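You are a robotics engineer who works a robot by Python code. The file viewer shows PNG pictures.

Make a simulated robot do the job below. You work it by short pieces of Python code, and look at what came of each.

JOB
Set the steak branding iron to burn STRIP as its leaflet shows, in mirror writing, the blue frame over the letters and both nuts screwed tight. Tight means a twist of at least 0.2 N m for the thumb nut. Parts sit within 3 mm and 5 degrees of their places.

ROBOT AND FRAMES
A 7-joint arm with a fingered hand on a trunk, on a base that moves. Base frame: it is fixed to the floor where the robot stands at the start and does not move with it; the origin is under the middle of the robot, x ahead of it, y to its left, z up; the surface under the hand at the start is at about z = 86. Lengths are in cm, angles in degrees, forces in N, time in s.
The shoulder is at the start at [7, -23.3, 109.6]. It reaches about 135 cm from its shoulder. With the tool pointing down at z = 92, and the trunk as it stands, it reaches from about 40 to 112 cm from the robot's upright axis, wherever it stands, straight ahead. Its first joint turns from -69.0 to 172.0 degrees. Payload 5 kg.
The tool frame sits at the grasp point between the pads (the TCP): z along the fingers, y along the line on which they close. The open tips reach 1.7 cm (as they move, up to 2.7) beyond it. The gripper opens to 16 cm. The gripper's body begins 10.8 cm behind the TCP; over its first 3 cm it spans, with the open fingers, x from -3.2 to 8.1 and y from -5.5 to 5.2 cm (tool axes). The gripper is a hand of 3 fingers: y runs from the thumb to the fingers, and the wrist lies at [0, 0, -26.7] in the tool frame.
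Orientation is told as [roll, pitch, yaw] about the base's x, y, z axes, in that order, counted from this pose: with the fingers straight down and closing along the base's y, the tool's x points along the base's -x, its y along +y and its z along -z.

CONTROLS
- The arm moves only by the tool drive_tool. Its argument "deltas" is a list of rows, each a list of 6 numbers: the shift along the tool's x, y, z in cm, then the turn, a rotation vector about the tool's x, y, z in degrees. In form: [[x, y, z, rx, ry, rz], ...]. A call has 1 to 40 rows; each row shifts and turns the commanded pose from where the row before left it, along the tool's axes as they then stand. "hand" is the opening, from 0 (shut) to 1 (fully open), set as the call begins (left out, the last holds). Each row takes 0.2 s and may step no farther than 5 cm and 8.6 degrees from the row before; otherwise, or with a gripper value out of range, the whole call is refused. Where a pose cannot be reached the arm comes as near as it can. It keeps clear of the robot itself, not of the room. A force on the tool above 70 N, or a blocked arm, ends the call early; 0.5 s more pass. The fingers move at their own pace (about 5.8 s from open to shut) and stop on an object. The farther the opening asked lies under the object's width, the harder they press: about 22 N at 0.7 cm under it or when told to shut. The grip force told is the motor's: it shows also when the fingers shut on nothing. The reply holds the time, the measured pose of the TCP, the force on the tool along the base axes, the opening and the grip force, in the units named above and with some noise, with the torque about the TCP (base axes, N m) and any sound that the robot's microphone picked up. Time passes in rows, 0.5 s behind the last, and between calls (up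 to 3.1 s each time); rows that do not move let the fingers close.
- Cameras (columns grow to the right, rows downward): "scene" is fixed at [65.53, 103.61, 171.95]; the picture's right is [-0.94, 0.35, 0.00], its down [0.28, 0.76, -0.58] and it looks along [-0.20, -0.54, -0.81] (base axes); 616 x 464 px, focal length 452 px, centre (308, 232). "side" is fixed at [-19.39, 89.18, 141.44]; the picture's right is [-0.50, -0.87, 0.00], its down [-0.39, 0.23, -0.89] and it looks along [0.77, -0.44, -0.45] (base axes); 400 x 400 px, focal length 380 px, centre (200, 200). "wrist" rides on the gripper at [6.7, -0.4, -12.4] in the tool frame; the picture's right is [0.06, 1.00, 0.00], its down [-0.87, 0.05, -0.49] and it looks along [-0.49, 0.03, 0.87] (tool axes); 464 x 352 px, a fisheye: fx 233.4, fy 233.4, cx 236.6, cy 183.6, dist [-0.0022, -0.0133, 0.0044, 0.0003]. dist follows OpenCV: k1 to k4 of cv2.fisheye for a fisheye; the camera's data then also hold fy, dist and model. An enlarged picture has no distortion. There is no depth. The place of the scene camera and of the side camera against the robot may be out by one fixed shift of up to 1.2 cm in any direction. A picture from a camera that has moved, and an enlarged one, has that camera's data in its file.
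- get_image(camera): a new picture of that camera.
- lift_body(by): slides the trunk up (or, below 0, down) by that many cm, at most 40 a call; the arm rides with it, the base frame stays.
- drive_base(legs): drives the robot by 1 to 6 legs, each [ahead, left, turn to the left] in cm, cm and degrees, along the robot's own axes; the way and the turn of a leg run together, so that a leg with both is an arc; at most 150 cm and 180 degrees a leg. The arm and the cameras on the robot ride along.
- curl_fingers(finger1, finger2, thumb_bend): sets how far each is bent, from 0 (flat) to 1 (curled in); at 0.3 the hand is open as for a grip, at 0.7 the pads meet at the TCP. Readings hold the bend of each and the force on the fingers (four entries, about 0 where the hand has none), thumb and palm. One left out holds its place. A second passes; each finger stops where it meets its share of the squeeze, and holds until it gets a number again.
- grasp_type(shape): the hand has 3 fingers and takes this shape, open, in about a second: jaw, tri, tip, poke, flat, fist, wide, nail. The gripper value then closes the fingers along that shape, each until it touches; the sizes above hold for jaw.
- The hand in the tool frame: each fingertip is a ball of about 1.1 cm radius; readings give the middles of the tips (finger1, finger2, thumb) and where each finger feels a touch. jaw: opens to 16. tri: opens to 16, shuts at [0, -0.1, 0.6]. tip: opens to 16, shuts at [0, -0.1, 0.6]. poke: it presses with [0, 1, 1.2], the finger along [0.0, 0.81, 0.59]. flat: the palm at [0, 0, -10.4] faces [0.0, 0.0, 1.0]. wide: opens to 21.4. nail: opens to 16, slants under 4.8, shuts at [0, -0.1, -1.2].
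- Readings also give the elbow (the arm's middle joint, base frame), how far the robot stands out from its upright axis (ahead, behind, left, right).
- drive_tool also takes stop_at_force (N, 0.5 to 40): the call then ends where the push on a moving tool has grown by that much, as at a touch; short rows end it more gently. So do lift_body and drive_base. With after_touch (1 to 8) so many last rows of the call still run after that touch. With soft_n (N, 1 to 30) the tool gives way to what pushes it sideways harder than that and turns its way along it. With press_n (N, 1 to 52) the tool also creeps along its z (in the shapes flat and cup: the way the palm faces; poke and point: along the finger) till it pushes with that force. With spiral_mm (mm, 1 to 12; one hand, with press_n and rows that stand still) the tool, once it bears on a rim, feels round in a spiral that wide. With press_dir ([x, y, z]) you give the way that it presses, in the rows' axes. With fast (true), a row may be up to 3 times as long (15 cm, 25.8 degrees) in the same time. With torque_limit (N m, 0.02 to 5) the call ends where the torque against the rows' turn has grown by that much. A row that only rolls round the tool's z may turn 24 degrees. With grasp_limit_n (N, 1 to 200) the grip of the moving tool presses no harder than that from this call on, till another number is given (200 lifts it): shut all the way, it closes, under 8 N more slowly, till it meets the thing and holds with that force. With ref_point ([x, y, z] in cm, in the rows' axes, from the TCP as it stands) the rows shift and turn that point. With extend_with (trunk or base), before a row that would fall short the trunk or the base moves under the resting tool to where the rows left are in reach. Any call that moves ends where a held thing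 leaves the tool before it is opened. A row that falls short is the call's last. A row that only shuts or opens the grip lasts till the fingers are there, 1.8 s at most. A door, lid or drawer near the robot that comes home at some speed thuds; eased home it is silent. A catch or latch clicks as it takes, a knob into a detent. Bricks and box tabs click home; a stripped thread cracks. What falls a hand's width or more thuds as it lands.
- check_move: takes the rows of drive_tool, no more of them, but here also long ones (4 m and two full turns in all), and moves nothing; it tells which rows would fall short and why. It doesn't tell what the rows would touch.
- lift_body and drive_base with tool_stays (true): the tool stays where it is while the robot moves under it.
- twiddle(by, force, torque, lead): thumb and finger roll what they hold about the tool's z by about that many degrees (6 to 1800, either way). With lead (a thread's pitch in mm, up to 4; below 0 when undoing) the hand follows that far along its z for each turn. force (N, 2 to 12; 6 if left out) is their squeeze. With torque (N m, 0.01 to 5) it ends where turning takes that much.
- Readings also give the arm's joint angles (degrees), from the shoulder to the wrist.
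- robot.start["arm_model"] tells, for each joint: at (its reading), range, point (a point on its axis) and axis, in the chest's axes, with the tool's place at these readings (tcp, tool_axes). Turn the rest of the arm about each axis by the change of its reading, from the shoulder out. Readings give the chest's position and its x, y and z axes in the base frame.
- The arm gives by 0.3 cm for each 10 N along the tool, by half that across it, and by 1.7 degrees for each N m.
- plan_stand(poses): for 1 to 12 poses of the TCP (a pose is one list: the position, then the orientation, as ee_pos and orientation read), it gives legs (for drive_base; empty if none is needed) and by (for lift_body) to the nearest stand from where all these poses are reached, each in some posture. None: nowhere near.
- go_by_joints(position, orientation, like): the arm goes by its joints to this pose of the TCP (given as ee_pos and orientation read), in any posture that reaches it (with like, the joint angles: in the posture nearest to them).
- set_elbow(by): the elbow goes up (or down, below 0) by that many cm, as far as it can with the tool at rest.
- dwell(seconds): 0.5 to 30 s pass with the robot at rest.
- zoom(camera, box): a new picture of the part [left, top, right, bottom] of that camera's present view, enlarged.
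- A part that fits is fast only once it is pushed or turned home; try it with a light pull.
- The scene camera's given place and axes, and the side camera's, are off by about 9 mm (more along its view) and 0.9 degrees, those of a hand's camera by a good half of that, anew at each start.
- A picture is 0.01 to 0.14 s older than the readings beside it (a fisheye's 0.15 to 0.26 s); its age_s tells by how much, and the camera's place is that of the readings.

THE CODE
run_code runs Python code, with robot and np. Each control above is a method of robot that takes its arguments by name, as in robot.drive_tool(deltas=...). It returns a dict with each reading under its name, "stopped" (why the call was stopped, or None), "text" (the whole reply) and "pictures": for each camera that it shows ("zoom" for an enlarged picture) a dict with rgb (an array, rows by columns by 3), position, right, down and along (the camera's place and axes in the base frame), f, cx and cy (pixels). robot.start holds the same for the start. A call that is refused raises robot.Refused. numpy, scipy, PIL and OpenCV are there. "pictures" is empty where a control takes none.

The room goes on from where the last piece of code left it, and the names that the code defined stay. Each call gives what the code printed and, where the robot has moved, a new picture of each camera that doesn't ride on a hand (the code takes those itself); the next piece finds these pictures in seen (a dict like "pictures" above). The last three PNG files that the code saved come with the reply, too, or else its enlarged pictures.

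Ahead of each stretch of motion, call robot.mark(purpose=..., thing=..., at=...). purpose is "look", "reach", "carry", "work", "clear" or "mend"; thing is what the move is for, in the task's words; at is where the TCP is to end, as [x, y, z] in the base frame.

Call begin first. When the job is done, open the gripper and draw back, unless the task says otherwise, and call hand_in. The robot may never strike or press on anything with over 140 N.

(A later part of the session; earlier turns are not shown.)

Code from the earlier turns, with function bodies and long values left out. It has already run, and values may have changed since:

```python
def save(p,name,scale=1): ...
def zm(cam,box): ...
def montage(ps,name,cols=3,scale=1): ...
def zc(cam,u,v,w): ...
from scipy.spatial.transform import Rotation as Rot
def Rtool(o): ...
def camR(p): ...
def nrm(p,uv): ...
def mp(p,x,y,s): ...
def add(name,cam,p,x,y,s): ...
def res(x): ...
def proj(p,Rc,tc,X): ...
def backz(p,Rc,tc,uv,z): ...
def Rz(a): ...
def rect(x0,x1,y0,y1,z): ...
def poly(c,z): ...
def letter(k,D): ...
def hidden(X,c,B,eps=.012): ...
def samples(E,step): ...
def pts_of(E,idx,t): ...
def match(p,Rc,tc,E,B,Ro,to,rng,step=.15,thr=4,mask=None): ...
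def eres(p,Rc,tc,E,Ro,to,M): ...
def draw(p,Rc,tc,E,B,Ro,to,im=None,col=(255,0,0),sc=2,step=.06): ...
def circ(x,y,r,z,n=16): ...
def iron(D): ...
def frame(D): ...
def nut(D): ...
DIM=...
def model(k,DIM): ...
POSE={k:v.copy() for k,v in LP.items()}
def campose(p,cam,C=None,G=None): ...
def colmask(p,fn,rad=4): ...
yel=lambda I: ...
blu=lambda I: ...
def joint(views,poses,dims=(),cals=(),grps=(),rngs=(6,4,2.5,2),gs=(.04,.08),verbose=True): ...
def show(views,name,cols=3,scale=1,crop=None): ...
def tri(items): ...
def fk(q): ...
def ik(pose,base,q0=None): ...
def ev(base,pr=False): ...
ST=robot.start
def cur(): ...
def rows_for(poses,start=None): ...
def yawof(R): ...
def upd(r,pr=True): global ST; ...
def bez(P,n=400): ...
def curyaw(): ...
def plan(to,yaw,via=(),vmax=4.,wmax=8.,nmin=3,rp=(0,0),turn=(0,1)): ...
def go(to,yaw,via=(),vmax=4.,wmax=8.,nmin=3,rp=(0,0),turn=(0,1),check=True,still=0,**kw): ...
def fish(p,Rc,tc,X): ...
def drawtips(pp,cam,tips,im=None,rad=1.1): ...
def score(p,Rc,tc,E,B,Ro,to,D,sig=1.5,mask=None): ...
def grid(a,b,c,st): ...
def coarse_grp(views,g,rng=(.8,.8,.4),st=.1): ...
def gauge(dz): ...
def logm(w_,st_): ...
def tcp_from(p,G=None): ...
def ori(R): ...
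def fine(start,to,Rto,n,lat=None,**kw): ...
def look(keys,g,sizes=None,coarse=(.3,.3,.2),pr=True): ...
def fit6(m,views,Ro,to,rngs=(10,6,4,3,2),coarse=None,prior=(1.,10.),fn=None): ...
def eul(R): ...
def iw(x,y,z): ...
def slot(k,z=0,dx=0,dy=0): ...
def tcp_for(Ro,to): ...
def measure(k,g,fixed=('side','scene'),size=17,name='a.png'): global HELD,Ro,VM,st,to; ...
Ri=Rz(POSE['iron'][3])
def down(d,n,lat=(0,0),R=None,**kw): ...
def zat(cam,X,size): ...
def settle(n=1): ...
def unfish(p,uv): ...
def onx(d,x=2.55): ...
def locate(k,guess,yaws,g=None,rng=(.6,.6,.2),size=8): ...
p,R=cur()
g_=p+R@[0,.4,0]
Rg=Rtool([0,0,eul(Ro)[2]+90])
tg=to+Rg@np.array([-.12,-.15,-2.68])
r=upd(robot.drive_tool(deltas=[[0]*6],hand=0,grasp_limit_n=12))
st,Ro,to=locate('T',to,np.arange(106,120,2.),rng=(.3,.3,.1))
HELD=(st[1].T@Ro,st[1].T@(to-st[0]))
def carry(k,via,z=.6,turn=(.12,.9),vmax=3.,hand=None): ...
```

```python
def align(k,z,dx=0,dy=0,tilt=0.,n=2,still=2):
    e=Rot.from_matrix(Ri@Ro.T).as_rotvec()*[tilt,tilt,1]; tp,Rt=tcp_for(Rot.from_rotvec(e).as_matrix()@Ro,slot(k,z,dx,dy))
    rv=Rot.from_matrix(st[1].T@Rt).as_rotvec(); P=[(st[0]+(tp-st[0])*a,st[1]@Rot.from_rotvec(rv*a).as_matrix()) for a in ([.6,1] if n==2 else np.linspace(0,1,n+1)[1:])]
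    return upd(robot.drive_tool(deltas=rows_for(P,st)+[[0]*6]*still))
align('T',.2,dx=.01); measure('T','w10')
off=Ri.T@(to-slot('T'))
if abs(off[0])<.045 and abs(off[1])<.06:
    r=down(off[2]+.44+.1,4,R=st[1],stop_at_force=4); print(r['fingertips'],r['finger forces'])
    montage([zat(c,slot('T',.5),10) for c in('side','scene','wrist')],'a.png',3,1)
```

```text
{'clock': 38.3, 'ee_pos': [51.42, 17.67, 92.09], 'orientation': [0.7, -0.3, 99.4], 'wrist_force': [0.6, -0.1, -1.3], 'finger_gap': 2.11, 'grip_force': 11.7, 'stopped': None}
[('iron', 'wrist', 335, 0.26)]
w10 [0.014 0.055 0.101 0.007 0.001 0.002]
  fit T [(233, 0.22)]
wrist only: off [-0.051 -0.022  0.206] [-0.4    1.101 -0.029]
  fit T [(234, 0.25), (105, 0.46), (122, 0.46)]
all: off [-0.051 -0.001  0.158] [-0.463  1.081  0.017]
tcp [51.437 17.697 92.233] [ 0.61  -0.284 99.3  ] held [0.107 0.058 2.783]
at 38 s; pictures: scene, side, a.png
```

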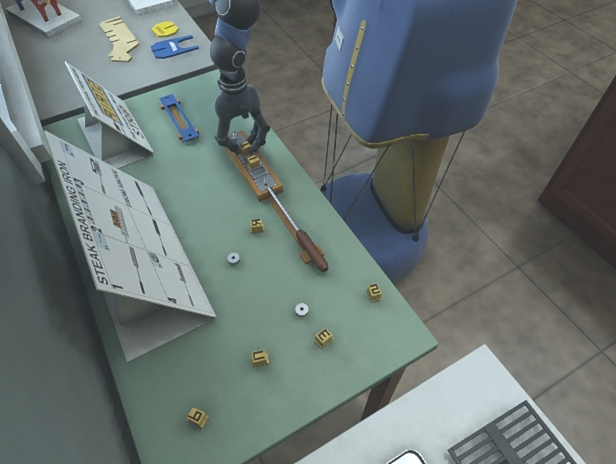

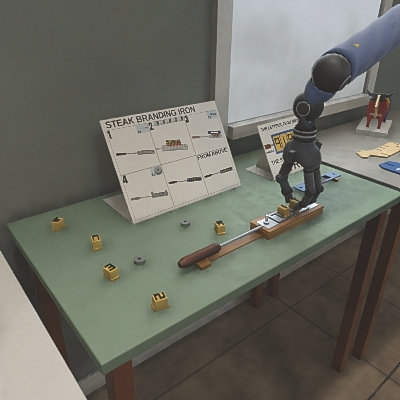

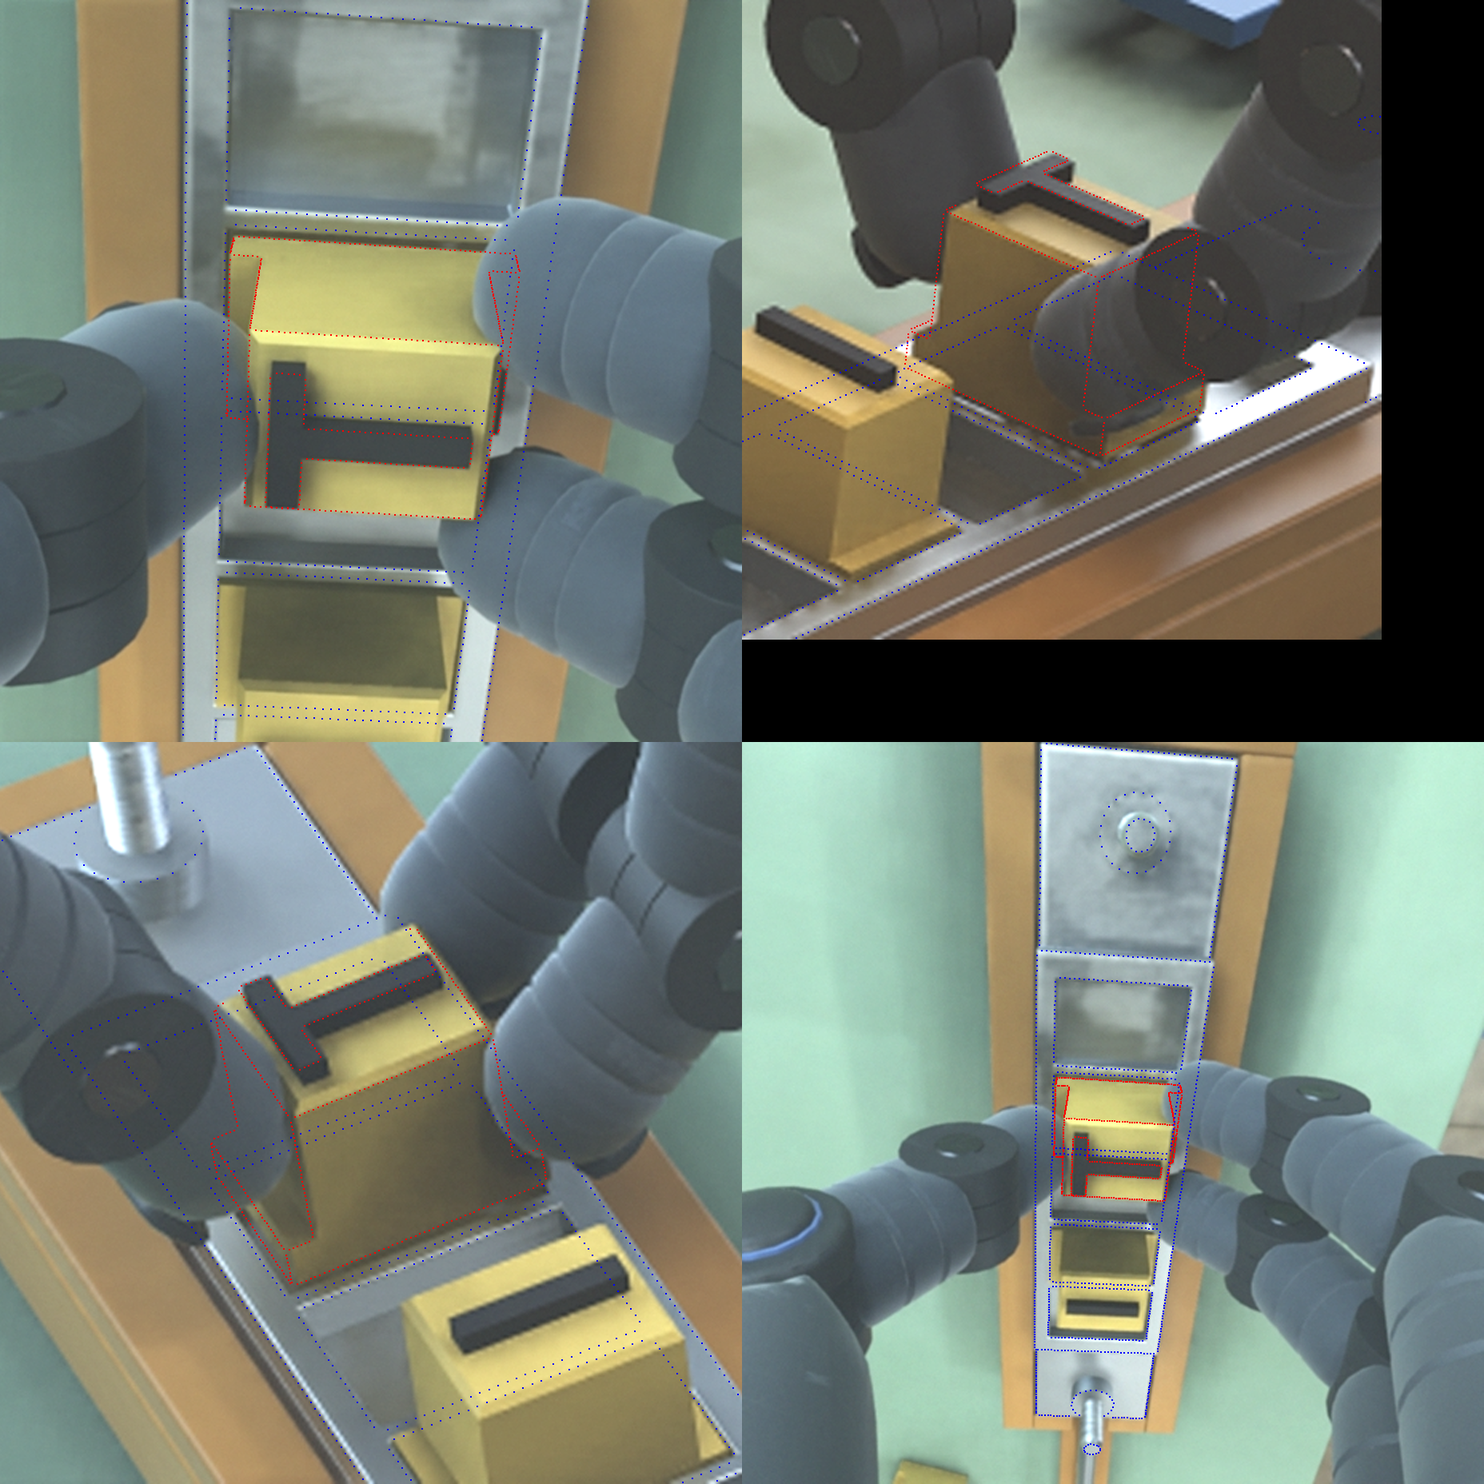

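```python
def seat(k,dx=0.01,dy=0.,depth=.54,f=4,**kw):
    off=Ri.T@(to-slot(k)); R=st[1]
    v0=R.T@Ri@np.array([dx-off[0],dy-off[1],-.04]); v=R.T@np.array([0,0,-(off[2]+depth-.04)/4])
    r=upd(robot.drive_tool(deltas=[[*v0,0,0,0]]+[[*v,0,0,0]]*4,stop_at_force=f,**kw)); print(r['fingertips'],r['finger forces'],r['touch'])
    montage([zat(c,slot(k,.5),10) for c in('side','scene','wrist')],'a.png',3,1)
seat('T',.02)
```

```text
{'clock': 39.8, 'ee_pos': [51.61, 17.65, 91.48], 'orientation': [0.6, -0.3, 99.4], 'wrist_force': [-0.9, 0.4, 2.0], 'finger_gap': 2.11, 'grip_force': 12.1, 'stopped': None}
[[1.52, 2.03, 0.67], [-1.48, 2.07, 0.54], [0.04, -2.19, 0.49]] [6.3, 5.1, 0.2, 0.0, 10.8, 0.1] [[1.11, 1.4, 0.64], [-0.95, 1.47, 0.65], [-0.02, -1.15, 0.57]]
at 40 s; pictures: scene, side, a.png
```

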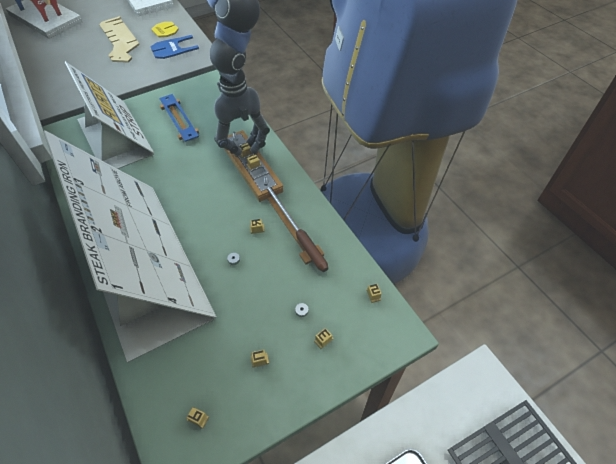

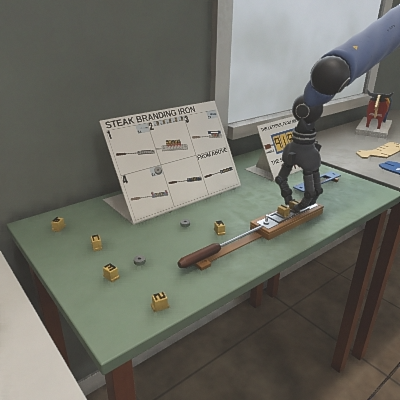

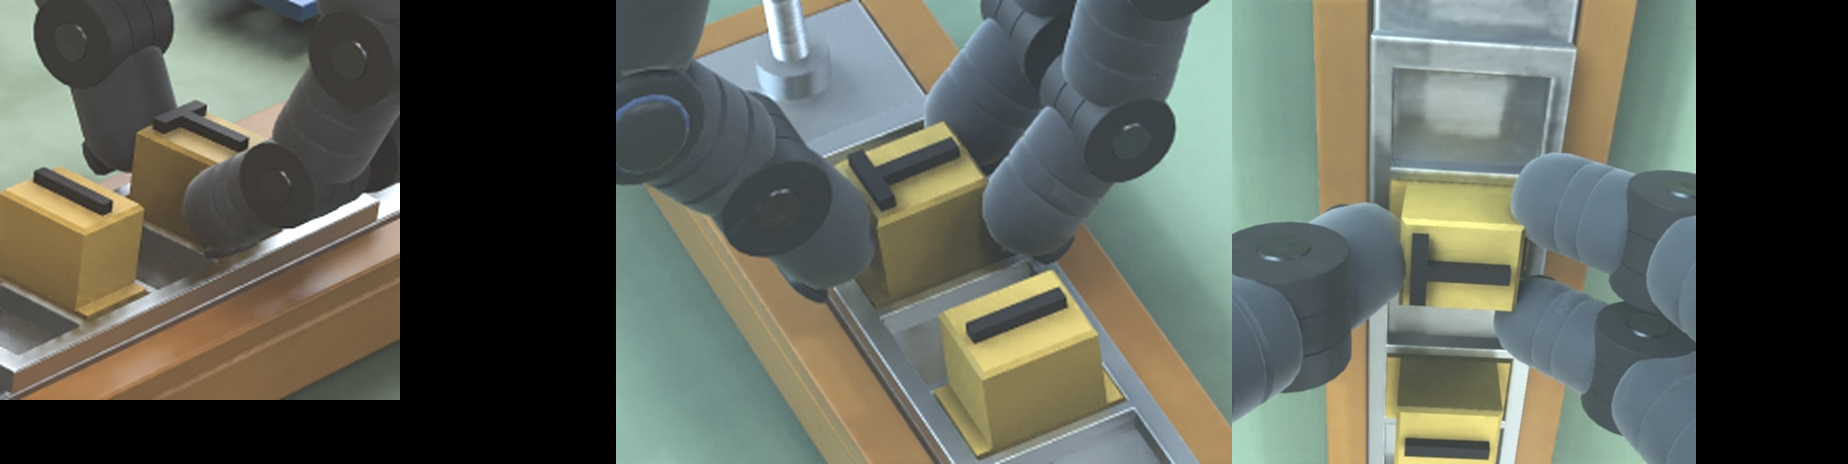

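```python
PB=[[78.3,78.3,88.7,0,0,-134.5],[78.3,78.3,95,0,0,-134.5],[36.9,66.5,88.7,0,0,175],[36.9,66.5,97,0,0,175],[52,15.1,91,0,0,99.3],[50.2,25,91,0,0,99.3],[50.2,25,98,0,0,99.3],[65.4,-6,87.5,0,0,99.3],[52.5,10.8,90.5,0,0,99],[49.5,29.3,90.5,0,0,99],[52.8,64.6,87.5,0,0,99],[55.5,40.4,88.7,0,0,79]]
print(robot.plan_stand(poses=PB)['text']); print(robot.plan_stand(poses=PB[:4])['text'])
PB[0][5]=PB[1][5]=225.5
print(ev((-8,51,1,12),True)); print(ev((-5,46,4,12),True))
```

```text
legs: [[0.0, 52.5, 0.0]]
by: 0.0
legs: [[15.0, 30.0, 0.0], [0.0, 0.0, 15.0]]
by: 0.0
   [78.3, 78.3, 88.7, 0, 0, 225.5] [ 109.  -15. -128.   60.  -60.   38. -146.] 0.01
   [78.3, 78.3, 95, 0, 0, 225.5] [ 115.  -15. -130.   60.  -59.   43. -145.] 0.01
   [36.9, 66.5, 88.7, 0, 0, 175] [ 116.    1. -110.  127.  -59.   10.  -50.] 0.0
   [36.9, 66.5, 97, 0, 0, 175] [ 124.    3. -106.  127.  -58.   19.  -50.] 0.0
   [52, 15.1, 91, 0, 0, 99.3] [ 124.   59. -127.  126.  -75.   10.  -36.] 0.0
   [50.2, 25, 91, 0, 0, 99.3] [ 122.   50. -124.  131.  -70.   10.  -22.] 0.0
   [50.2, 25, 98, 0, 0, 99.3] [ 130.   49. -125.  131.  -72.   18.  -22.] 0.0
   [65.4, -6, 87.5, 0, 0, 99.3] [ 117.   63. -128.   95.  -76.   11.  -69.] 0.0
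   [52.5, 10.8, 90.5, 0, 0, 99] [ 124.   63. -128.  124.  -77.    9.  -41.] 0.0
   [49.5, 29.3, 90.5, 0, 0, 99] [ 121.   45. -123.  132.  -68.    9.  -16.] 0.0
   [52.8, 64.6, 87.5, 0, 0, 99] [ 113.    6. -116.  112.  -61.   14.    6.] 0.0
   [55.5, 40.4, 88.7, 0, 0, 79] [ 116.   31. -121.  122.  -64.   11.    9.] 0.0
7.4571913028587415
   [78.3, 78.3, 88.7, 0, 0, 225.5] [ 110.  -15. -126.   61.  -61.   36. -142.] 0.01
   [78.3, 78.3, 95, 0, 0, 225.5] [ 115.  -15. -128.   62.  -60.   41. -141.] 0.01
   [36.9, 66.5, 88.7, 0, 0, 175] [ 116.   -3. -108.  126.  -59.   11.  -44.] 0.0
   [36.9, 66.5, 97, 0, 0, 175] [ 124.    0. -104.  126.  -58.   19.  -44.] 0.0
   [52, 15.1, 91, 0, 0, 99.3] [ 125.   60. -127.  133.  -75.    9.  -27.] 0.0
   [50.2, 25, 91, 0, 0, 99.3] [ 122.   49. -123.  136.  -70.    9.  -12.] 0.0
   [50.2, 25, 98, 0, 0, 99.3] [ 131.   49. -123.  136.  -71.   17.  -12.] 0.0
   [65.4, -6, 87.5, 0, 0, 99.3] [ 120.   68. -127.  104.  -79.    8.  -62.] 0.0
   [52.5, 10.8, 90.5, 0, 0, 99] [ 125.   65. -127.  131.  -77.    8.  -33.] 0.0
   [49.5, 29.3, 90.5, 0, 0, 99] [ 121.   43. -122.  137.  -68.    8.   -6.] 0.0
   [52.8, 64.6, 87.5, 0, 0, 99] [ 114.    4. -115.  112.  -60.   14.   12.] 0.0
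   [55.5, 40.4, 88.7, 0, 0, 79] [ 116.   30. -120.  126.  -64.   10.   17.] 0.0
5.313924352812418
at 40 s; pictures: scene, side
```

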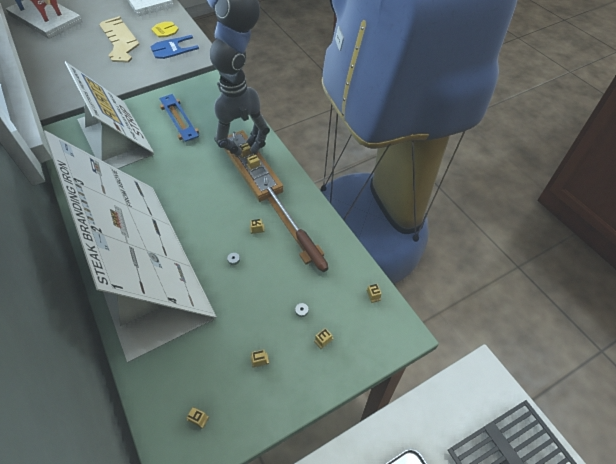

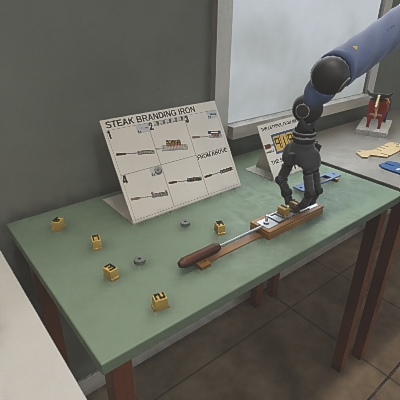

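```python
p=cur()[0]
robot.mark(purpose='clear',thing='letter T',at=(p+[0,0,10]).tolist())
upd(robot.drive_tool(deltas=[[0]*6],hand=.28))
upd(robot.lift_body(by=10))
def letter_in(k,D):
    E,B=letter(k,D); return E[(E[:,:,2]>.3).all(1)],B
_model=model
def model(k,DIM): return letter_in(k[0],DIM['L']) if k.endswith('_') else _model(k,DIM)
def checkslot(k,cs=('side','scene')):
    vs=[(q,*campose(q,c)) for c in cs for q in [zat(c,slot(k,.7),8)]]
    Ro_,to_=fit6(k+'_',vs,Ri,slot(k,-.44),rngs=(5,3,2),fn=yel); print(k,Ri.T@(to_-slot(k)),eul(Ri.T@Ro_)); return [draw(*v,*model(k+'_',DIM),Ro_,to_) for v in vs]
montage(checkslot('T'),'a.png',2,.7)
montage([zat('side',POSE['n2'][:3]-[0,0,.6],4.5),zat('side',iw(0,9.39,.8),4.5),zat('scene',iw(0,9.39,.8),4.5)],'b.png',3,1.1)
```

```text
{'clock': 40.9, 'ee_pos': [51.57, 17.69, 91.43], 'orientation': [0.7, -0.3, 99.4], 'wrist_force': [-0.3, 0.4, -0.7], 'finger_gap': 4.45, 'grip_force': 0.0, 'stopped': None}
{'clock': 42.7, 'ee_pos': [51.6, 17.64, 101.42], 'orientation': [0.7, -0.3, 99.4], 'wrist_force': [0.0, -0.5, 0.6], 'finger_gap': 4.5, 'grip_force': 0.2, 'stopped': None}
  fit T_ [(191, 0.23), (243, 0.24)]
T [ 0.009 -0.08  -0.457] [ 0.116  0.086 -0.051]
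at 43 s; pictures: scene, side, a.png
```

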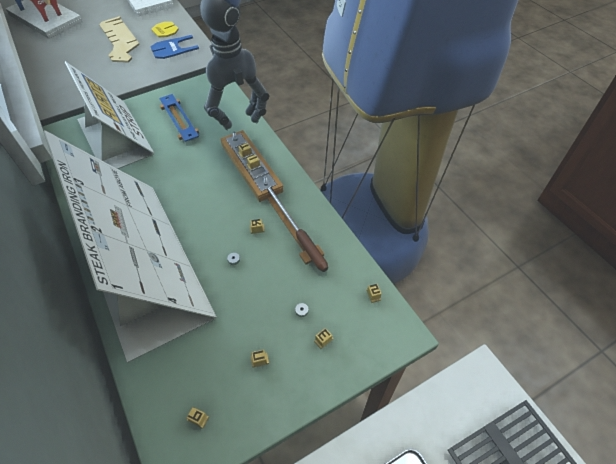

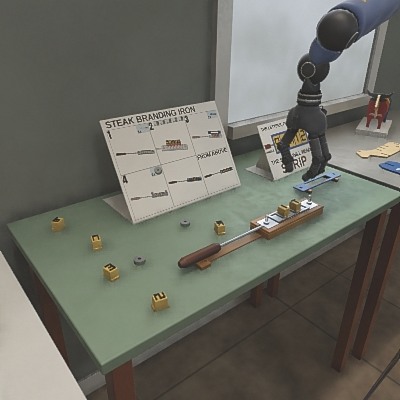

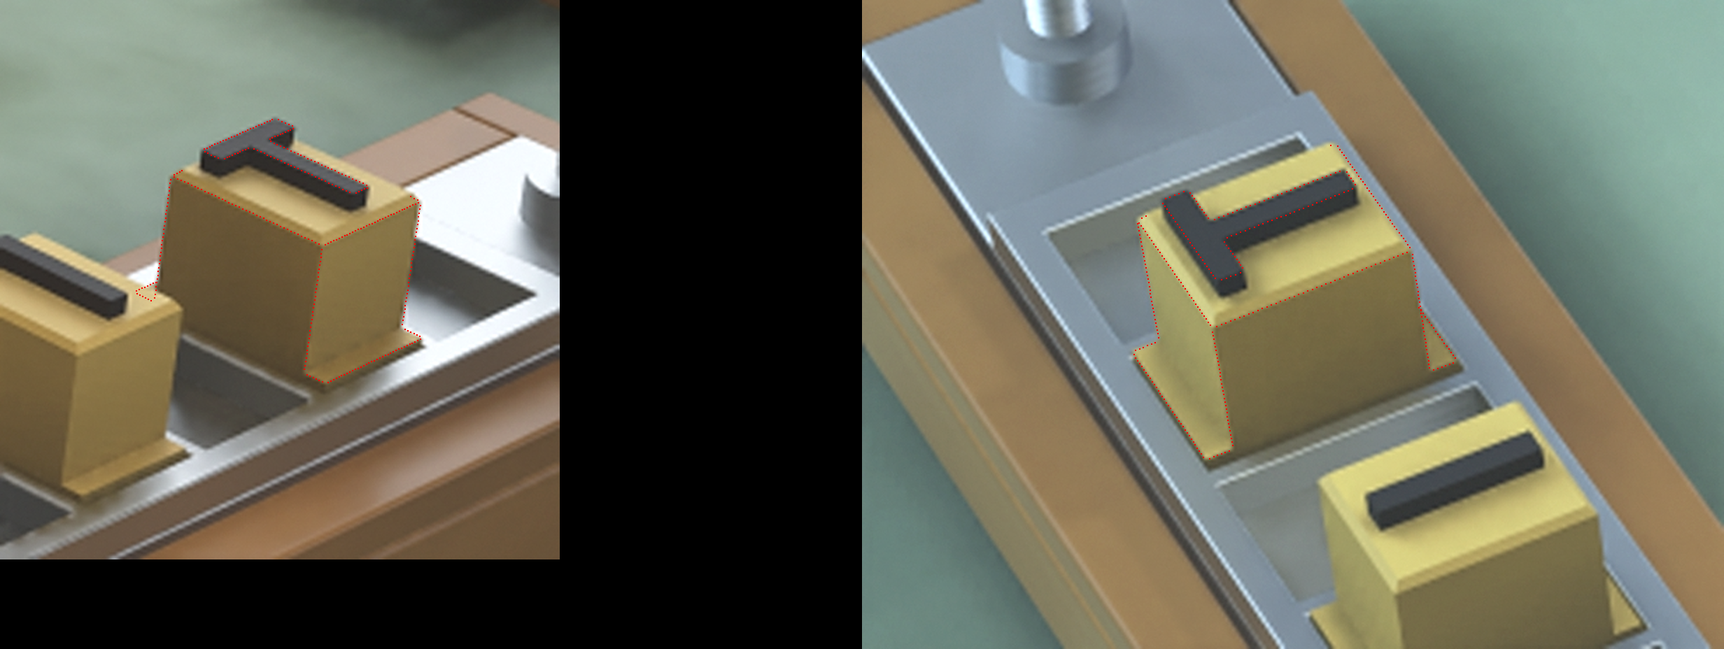

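View /workdir/runs/start0/b.png

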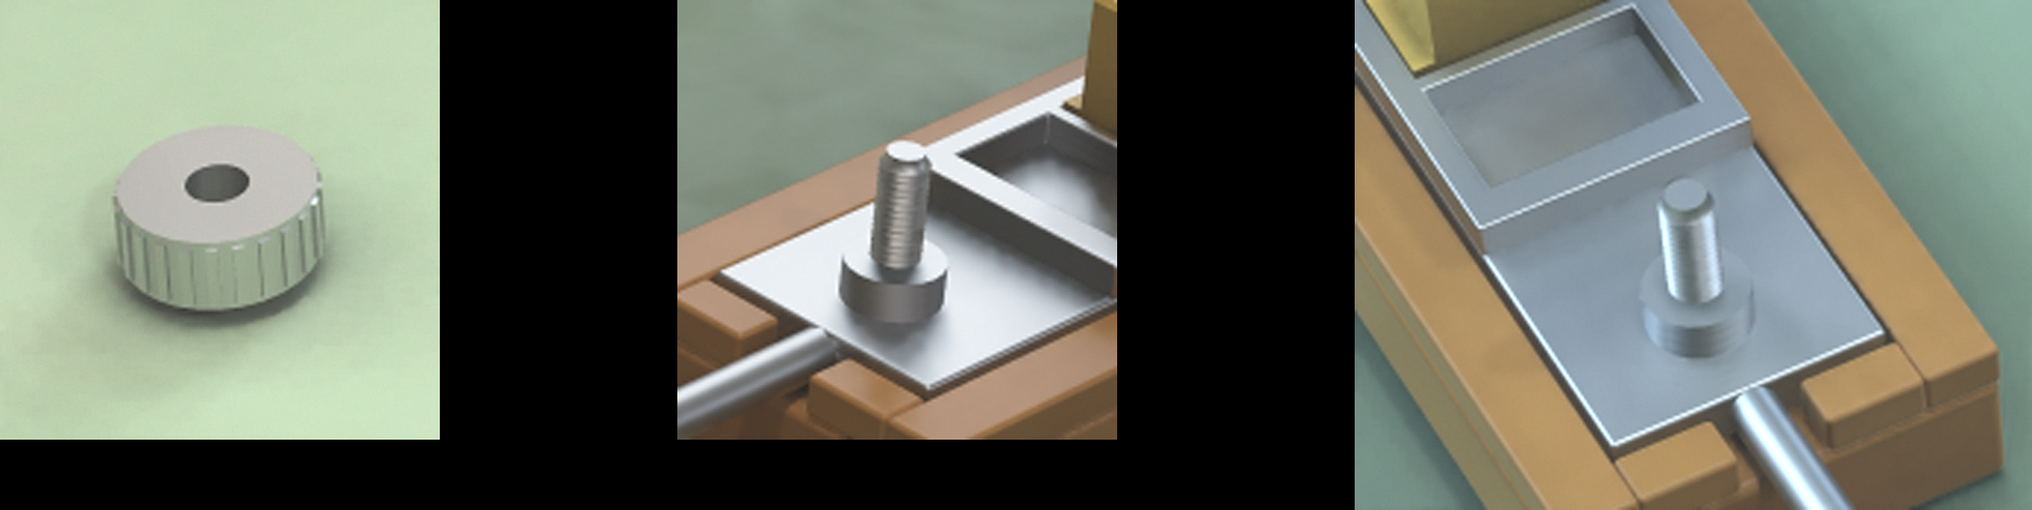

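```python
pS=POSE['S']
robot.mark(purpose='reach',thing='letter S',at=[pS[0],pS[1],88.9])
r=upd(robot.drive_base(legs=[[-5.3,53,0]])); print(r['robot x, y, heading'],r['joint angles'])
h=pS[:3]+[0,0,7]
r=go(h,pS[3]+270,via=[h+[1,.5,5]],vmax=2.5,still=3); print(r['joint angles'])
st,V=look(['S'],'w11',coarse=(1,1,.5)); print('S in tool',st[1].T@(pS[:3]-st[0])); show(V,'a.png',1,.7)
```

```text
{'clock': 45.9, 'ee_pos': [46.33, 70.05, 101.35], 'orientation': [0.6, -0.3, 99.2], 'wrist_force': [-0.6, -0.1, 0.8], 'finger_gap': 4.5, 'grip_force': 0.0, 'stopped': None}
[-5.56, 52.68, -0.2] [126.0, 4.0, -103.4, 117.3, -63.0, 27.4, 16.2]
{'clock': 49.2, 'ee_pos': [36.95, 66.44, 93.14], 'orientation': [0.0, -0.2, 174.9], 'wrist_force': [0.1, -0.4, 0.2], 'finger_gap': 4.5, 'grip_force': 0.0, 'stopped': None}
[125.8, 1.4, -107.2, 131.0, -54.7, 17.1, -45.7]
[('S', 'wrist', 191, 0.24)]
w11 [-0.128  0.027  0.022  0.002  0.008  0.002]
tcp by sight [36.775 66.413 93.275] [  0.063  -0.243 174.779] mount [  6.618  -0.384 -12.563]
S in tool [ 0.181 -0.119  7.191]
at 49 s; pictures: scene, side, a.png
```

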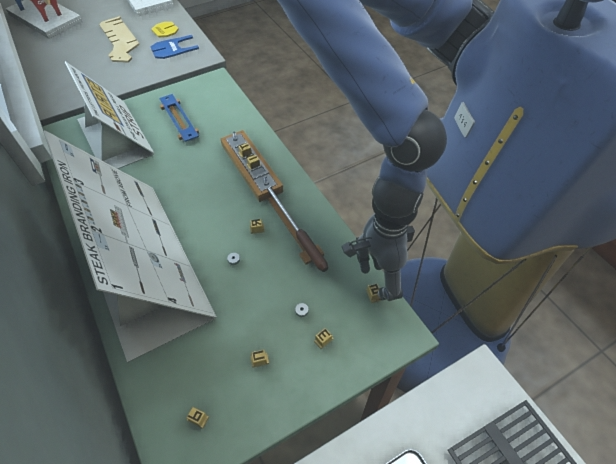

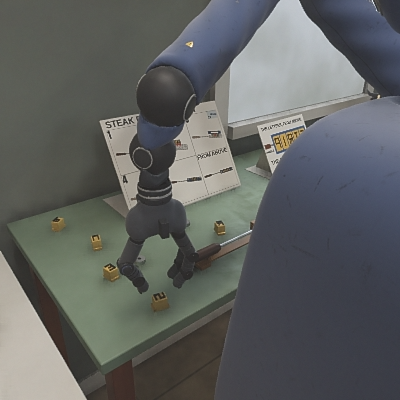

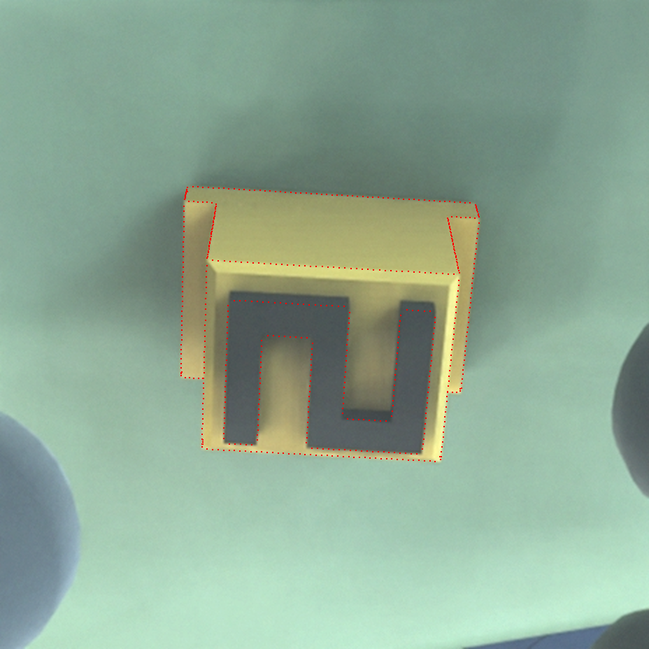

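```python
def pick(k,yaw):
    global st,Ro,to,HELD
    Rg=Rtool([0,0,yaw]); tg=POSE[k][:3]+Rg@np.array([-.12,-.03,-2.7])
    fine(st,tg,Rg,6,lat=.6)
    r=upd(robot.drive_tool(deltas=[[0]*6],hand=0,grasp_limit_n=12)); print(r['fingertips'],r['finger forces'],r.get('touch'))
    st,Ro,to=locate(k,POSE[k][:3],yaw-90+np.arange(-6,7,2.),rng=(.5,.5,.2)); HELD=(st[1].T@Ro,st[1].T@(to-st[0]))
pick('S',POSE['S'][3]+270)
```

```text
{'clock': 50.7, 'ee_pos': [37.17, 66.64, 88.72], 'orientation': [-0.2, 0.2, 175.3], 'wrist_force': [1.0, 0.1, -0.4], 'finger_gap': 4.5, 'grip_force': 0.0, 'stopped': None}
{'clock': 52.4, 'ee_pos': [37.19, 66.65, 88.73], 'orientation': [-0.2, 0.3, 175.3], 'wrist_force': [0.7, 0.2, 0.5], 'finger_gap': 2.27, 'grip_force': 12.0, 'stopped': None}
[[1.44, 2.2, 0.65], [-1.53, 2.1, 0.59], [-0.04, -2.07, 0.39]] [4.5, 4.7, 0.0, 0.0, 9.8, 0.0] [[1.15, 1.57, 0.58], [-0.99, 1.51, 0.6], [0.01, -1.03, 0.41]]
  fit S [(148, 0.22)]
S [37.122 66.602 85.888] [-0.017 -0.315 85.516] in tool [0.036 0.117 2.74 ] tool [ -0.252   0.355 175.28 ]
at 52 s; pictures: scene, side, d.png
```

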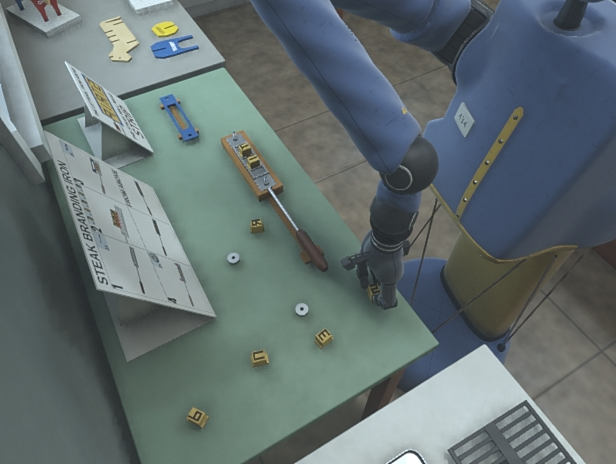

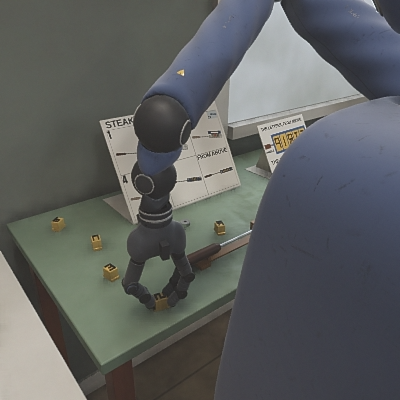

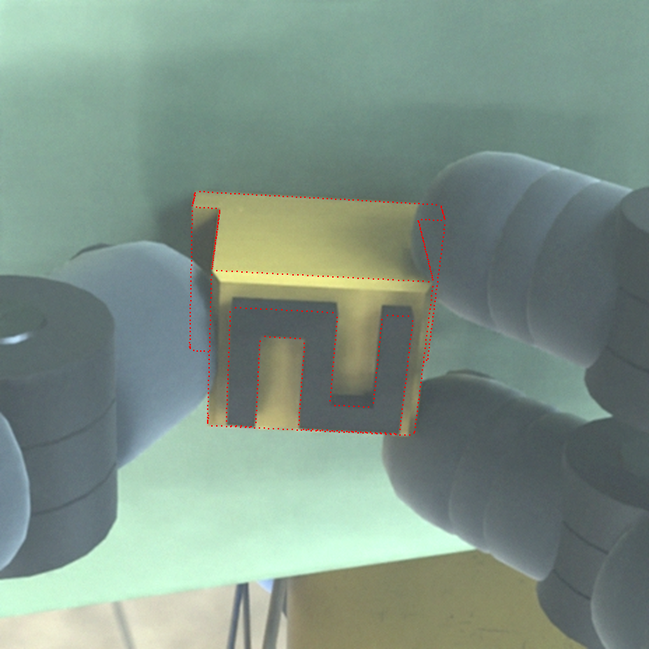

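```python
def Ry(a): return Rot.from_euler('y',a,degrees=True).as_matrix()
def carry(k,via,z=1.,dy=0,turn=(.08,.85),vmax=3.8,lean=-4.5):
    tp,Rt=tcp_for(Ri@Ry(lean),slot(k,z,0,dy)); o=ori(Rt); print(tp,o)
    robot.mark(purpose='carry',thing='letter '+k,at=tcp_for(Ri@Ry(lean),slot(k,-.33))[0].tolist())
    P=plan(tp,o[2],via(cur()[0],tp),vmax,8,3,o[:2],turn); print(np.array([Ri.T@(q+Q@HELD[1]-slot(k)) for q,Q in P[-6:]]))
    r=go(tp,o[2],via=via(cur()[0],tp),rp=o[:2],vmax=vmax,wmax=8,turn=turn,still=3)
    print(r['fingertips'],r['touch'],r['finger forces'],r['joint angles'])
via=lambda p,tp:[p+[0,0,9],p+[1,-3,13],tp+[-1,3,7.5],tp+[0,0,7],tp+[0,0,5.5],tp+[0,0,3]]
tp,Rt=tcp_for(Ri@Ry(-4.5),slot('S',1,0,-.25)); o=ori(Rt)
P=plan(tp,o[2],via(cur()[0],tp),3.8,8,3,o[:2],(.08,.85)); A=np.array([Ri.T@(q+Q@HELD[1]-slot('S')) for q,Q in P]); print(A)
```

```text
[[-6.153 53.049 -2.271]
 [-6.107 52.712 -0.243]
 [-5.904 51.046  2.306]
 [-5.553 48.003  4.17 ]
 [-5.167 44.617  5.324]
 [-4.773 41.125  6.112]
 [-4.374 37.59   6.679]
 [-3.972 34.034  7.096]
 [-3.568 30.465  7.4  ]
 [-3.162 26.888  7.613]
 [-2.754 23.305  7.748]
 [-2.345 19.719  7.809]
 [-1.934 16.131  7.795]
 [-1.521 12.543  7.695]
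 [-1.107  8.959  7.482]
 [-0.692  5.392  7.081]
 [-0.279  1.916  6.222]
 [-0.028 -0.113  4.086]
 [-0.003 -0.249  2.031]
 [ 0.    -0.25   1.   ]]
at 52 s; pictures: none, as the robot has not moved
```

```python
def plan(to,yaw,via=(),vmax=4.,wmax=8.,nmin=3,rp=(0,0),turn=(0,1)):
    p,R=cur(); y0=curyaw(); C=bez([p,*via,to]); o0=np.array(ST['orientation'][:2])
    L=np.r_[0,np.cumsum(np.linalg.norm(np.diff(C,axis=0),axis=1))]; u=L/max(L[-1],1e-9)
    a=np.clip((u-turn[0])/(turn[1]-turn[0]),0,1); a=a if turn==(0,1) else .5*a+.5*(3*a*a-2*a**3); Y=y0+(yaw-y0)*a
    T=np.r_[0,np.cumsum(np.maximum(np.diff(L)/vmax,np.abs(np.diff(Y))/wmax))]
    n=nmin
    while True:
        w=np.minimum(1,np.minimum((np.arange(n)+1)/4,(n-np.arange(n))/6.5))
        if w.sum()>=T[-1]: break
        n+=1
    tt=np.cumsum(w)/w.sum()*T[-1]
    return [(np.array([np.interp(t,T,C[:,i]) for i in range(3)]),Rtool([*(o0+(np.array(rp)-o0)*np.interp(t,T,a)),np.interp(t,T,Y)])) for t in tt]
carry('S',via,dy=-.25)
measure('S','w12',fixed=('scene',))
```

```text
[51.752 14.929 93.032] [-4.437  0.319 98.962]
[[-0.535  4.294  6.89 ]
 [-0.216  1.55   6.058]
 [-0.03  -0.012  4.449]
 [-0.001 -0.241  2.736]
 [-0.    -0.25   1.579]
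 [ 0.    -0.25   1.   ]]
{'clock': 57.4, 'ee_pos': [51.27, 14.81, 93.25], 'orientation': [-4.3, 0.6, 98.7], 'wrist_force': [0.2, -0.4, -0.9], 'finger_gap': 2.13, 'grip_force': 11.9, 'stopped': None}
[[1.44, 2.2, 0.65], [-1.53, 2.1, 0.59], [-0.01, -2.05, 0.43]] [[1.1, 1.53, 0.59], [-1.0, 1.52, 0.59], [0.0, -1.13, 0.52]] [5.0, 4.7, 0.1, 0.0, 9.5, 0.0] [135.6, 61.1, -132.8, 132.9, -73.5, 9.8, -33.0]
[('iron', 'wrist', 310, 0.48)]
w12 [ 0.025  0.085  0.042  0.005 -0.003 -0.039]
  fit S [(294, 0.26)]
wrist only: off [-0.535 -0.174  1.207] [ 0.189 -4.792  0.042]
  fit S [(296, 0.26), (181, 0.25)]
all: off [-0.533 -0.18   1.226] [ 0.282 -4.854 -0.082]
tcp [51.258 14.922 93.25 ] [-4.291  0.594 98.751] held [0.025 0.154 2.729]
at 57 s; pictures: scene, side, a.png
```

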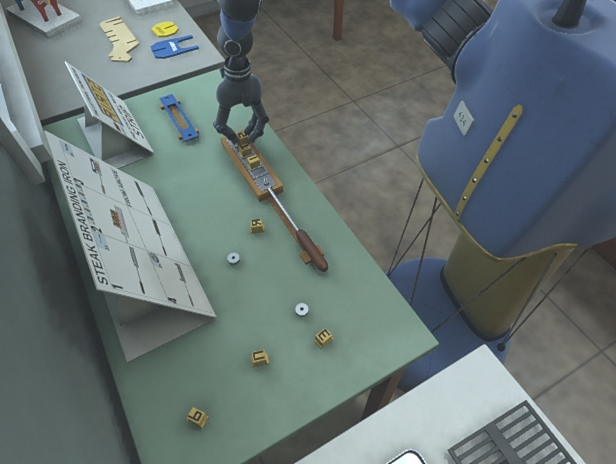

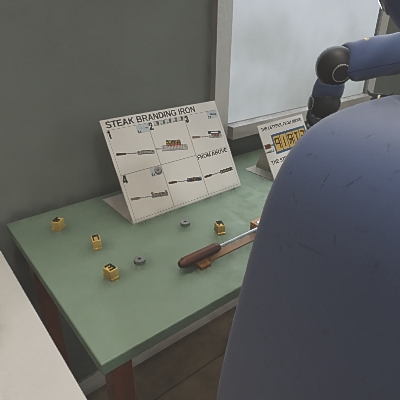

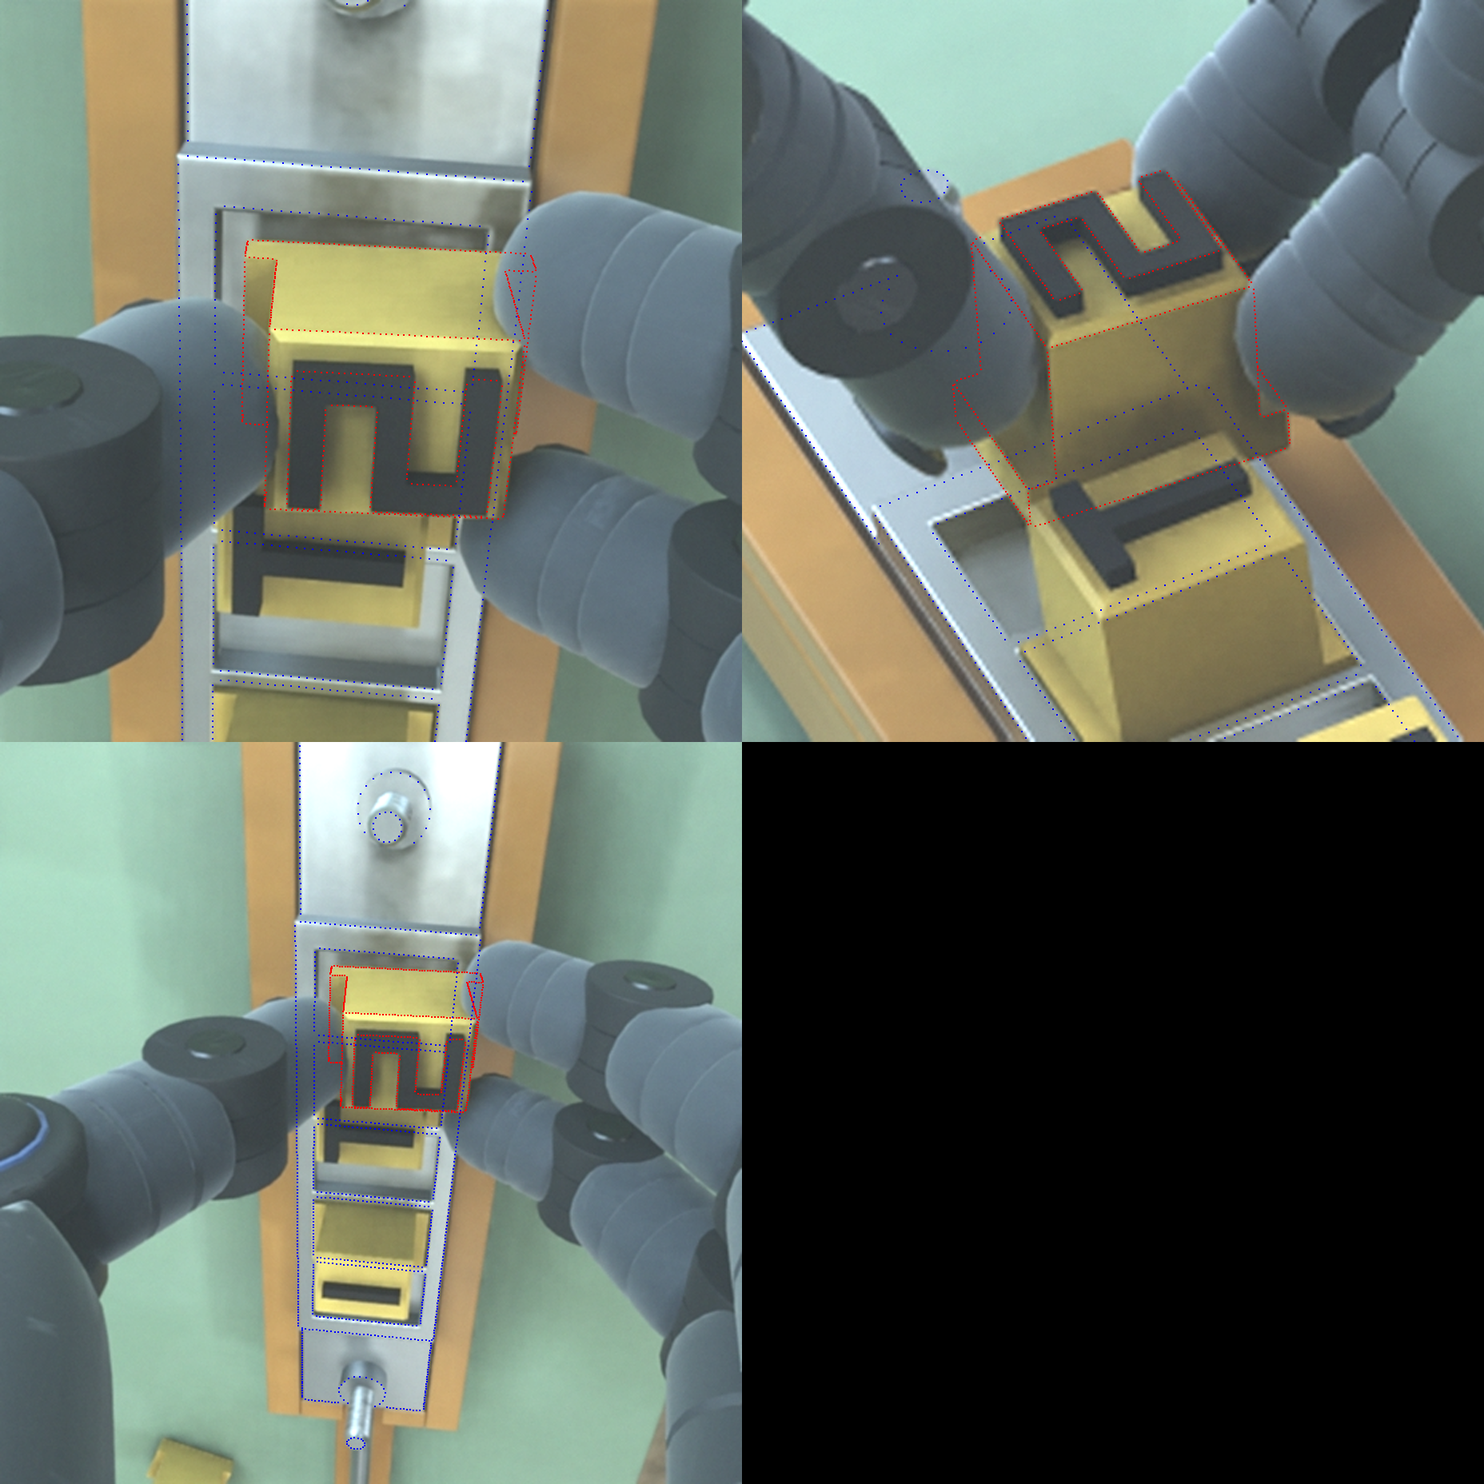

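```python
align('S',.35,n=3); measure('S','w13',fixed=('scene',)); print(ST['finger forces'],ST['touch'],ST.get('mean force'))
```

```text
{'clock': 58.5, 'ee_pos': [51.95, 15.07, 92.29], 'orientation': [-4.2, 0.7, 98.7], 'wrist_force': [-0.6, 0.2, -1.4], 'finger_gap': 2.13, 'grip_force': 12.1, 'stopped': None}
[('iron', 'wrist', 326, 0.4)]
w13 [-0.031  0.065  0.045 -0.005  0.    -0.007]
  fit S [(290, 0.26)]
wrist only: off [-0.014 -0.046  0.299] [ 0.055 -4.747  0.018]
  fit S [(286, 0.32), (132, 0.98)]
all: off [ 0.024 -0.045  0.303] [ 0.155 -5.496 -0.498]
tcp [51.762 15.126 92.368] [-4.234  0.536 98.722] held [0.013 0.127 2.772]
[5.4, 4.9, 0.0, 0.0, 9.3, 0.0] [[1.09, 1.55, 0.65], [-1.11, 1.55, 0.6], [-0.01, -1.11, 0.52]] [-0.78, 0.07, -1.33]
at 59 s; pictures: scene, side, a.png
```

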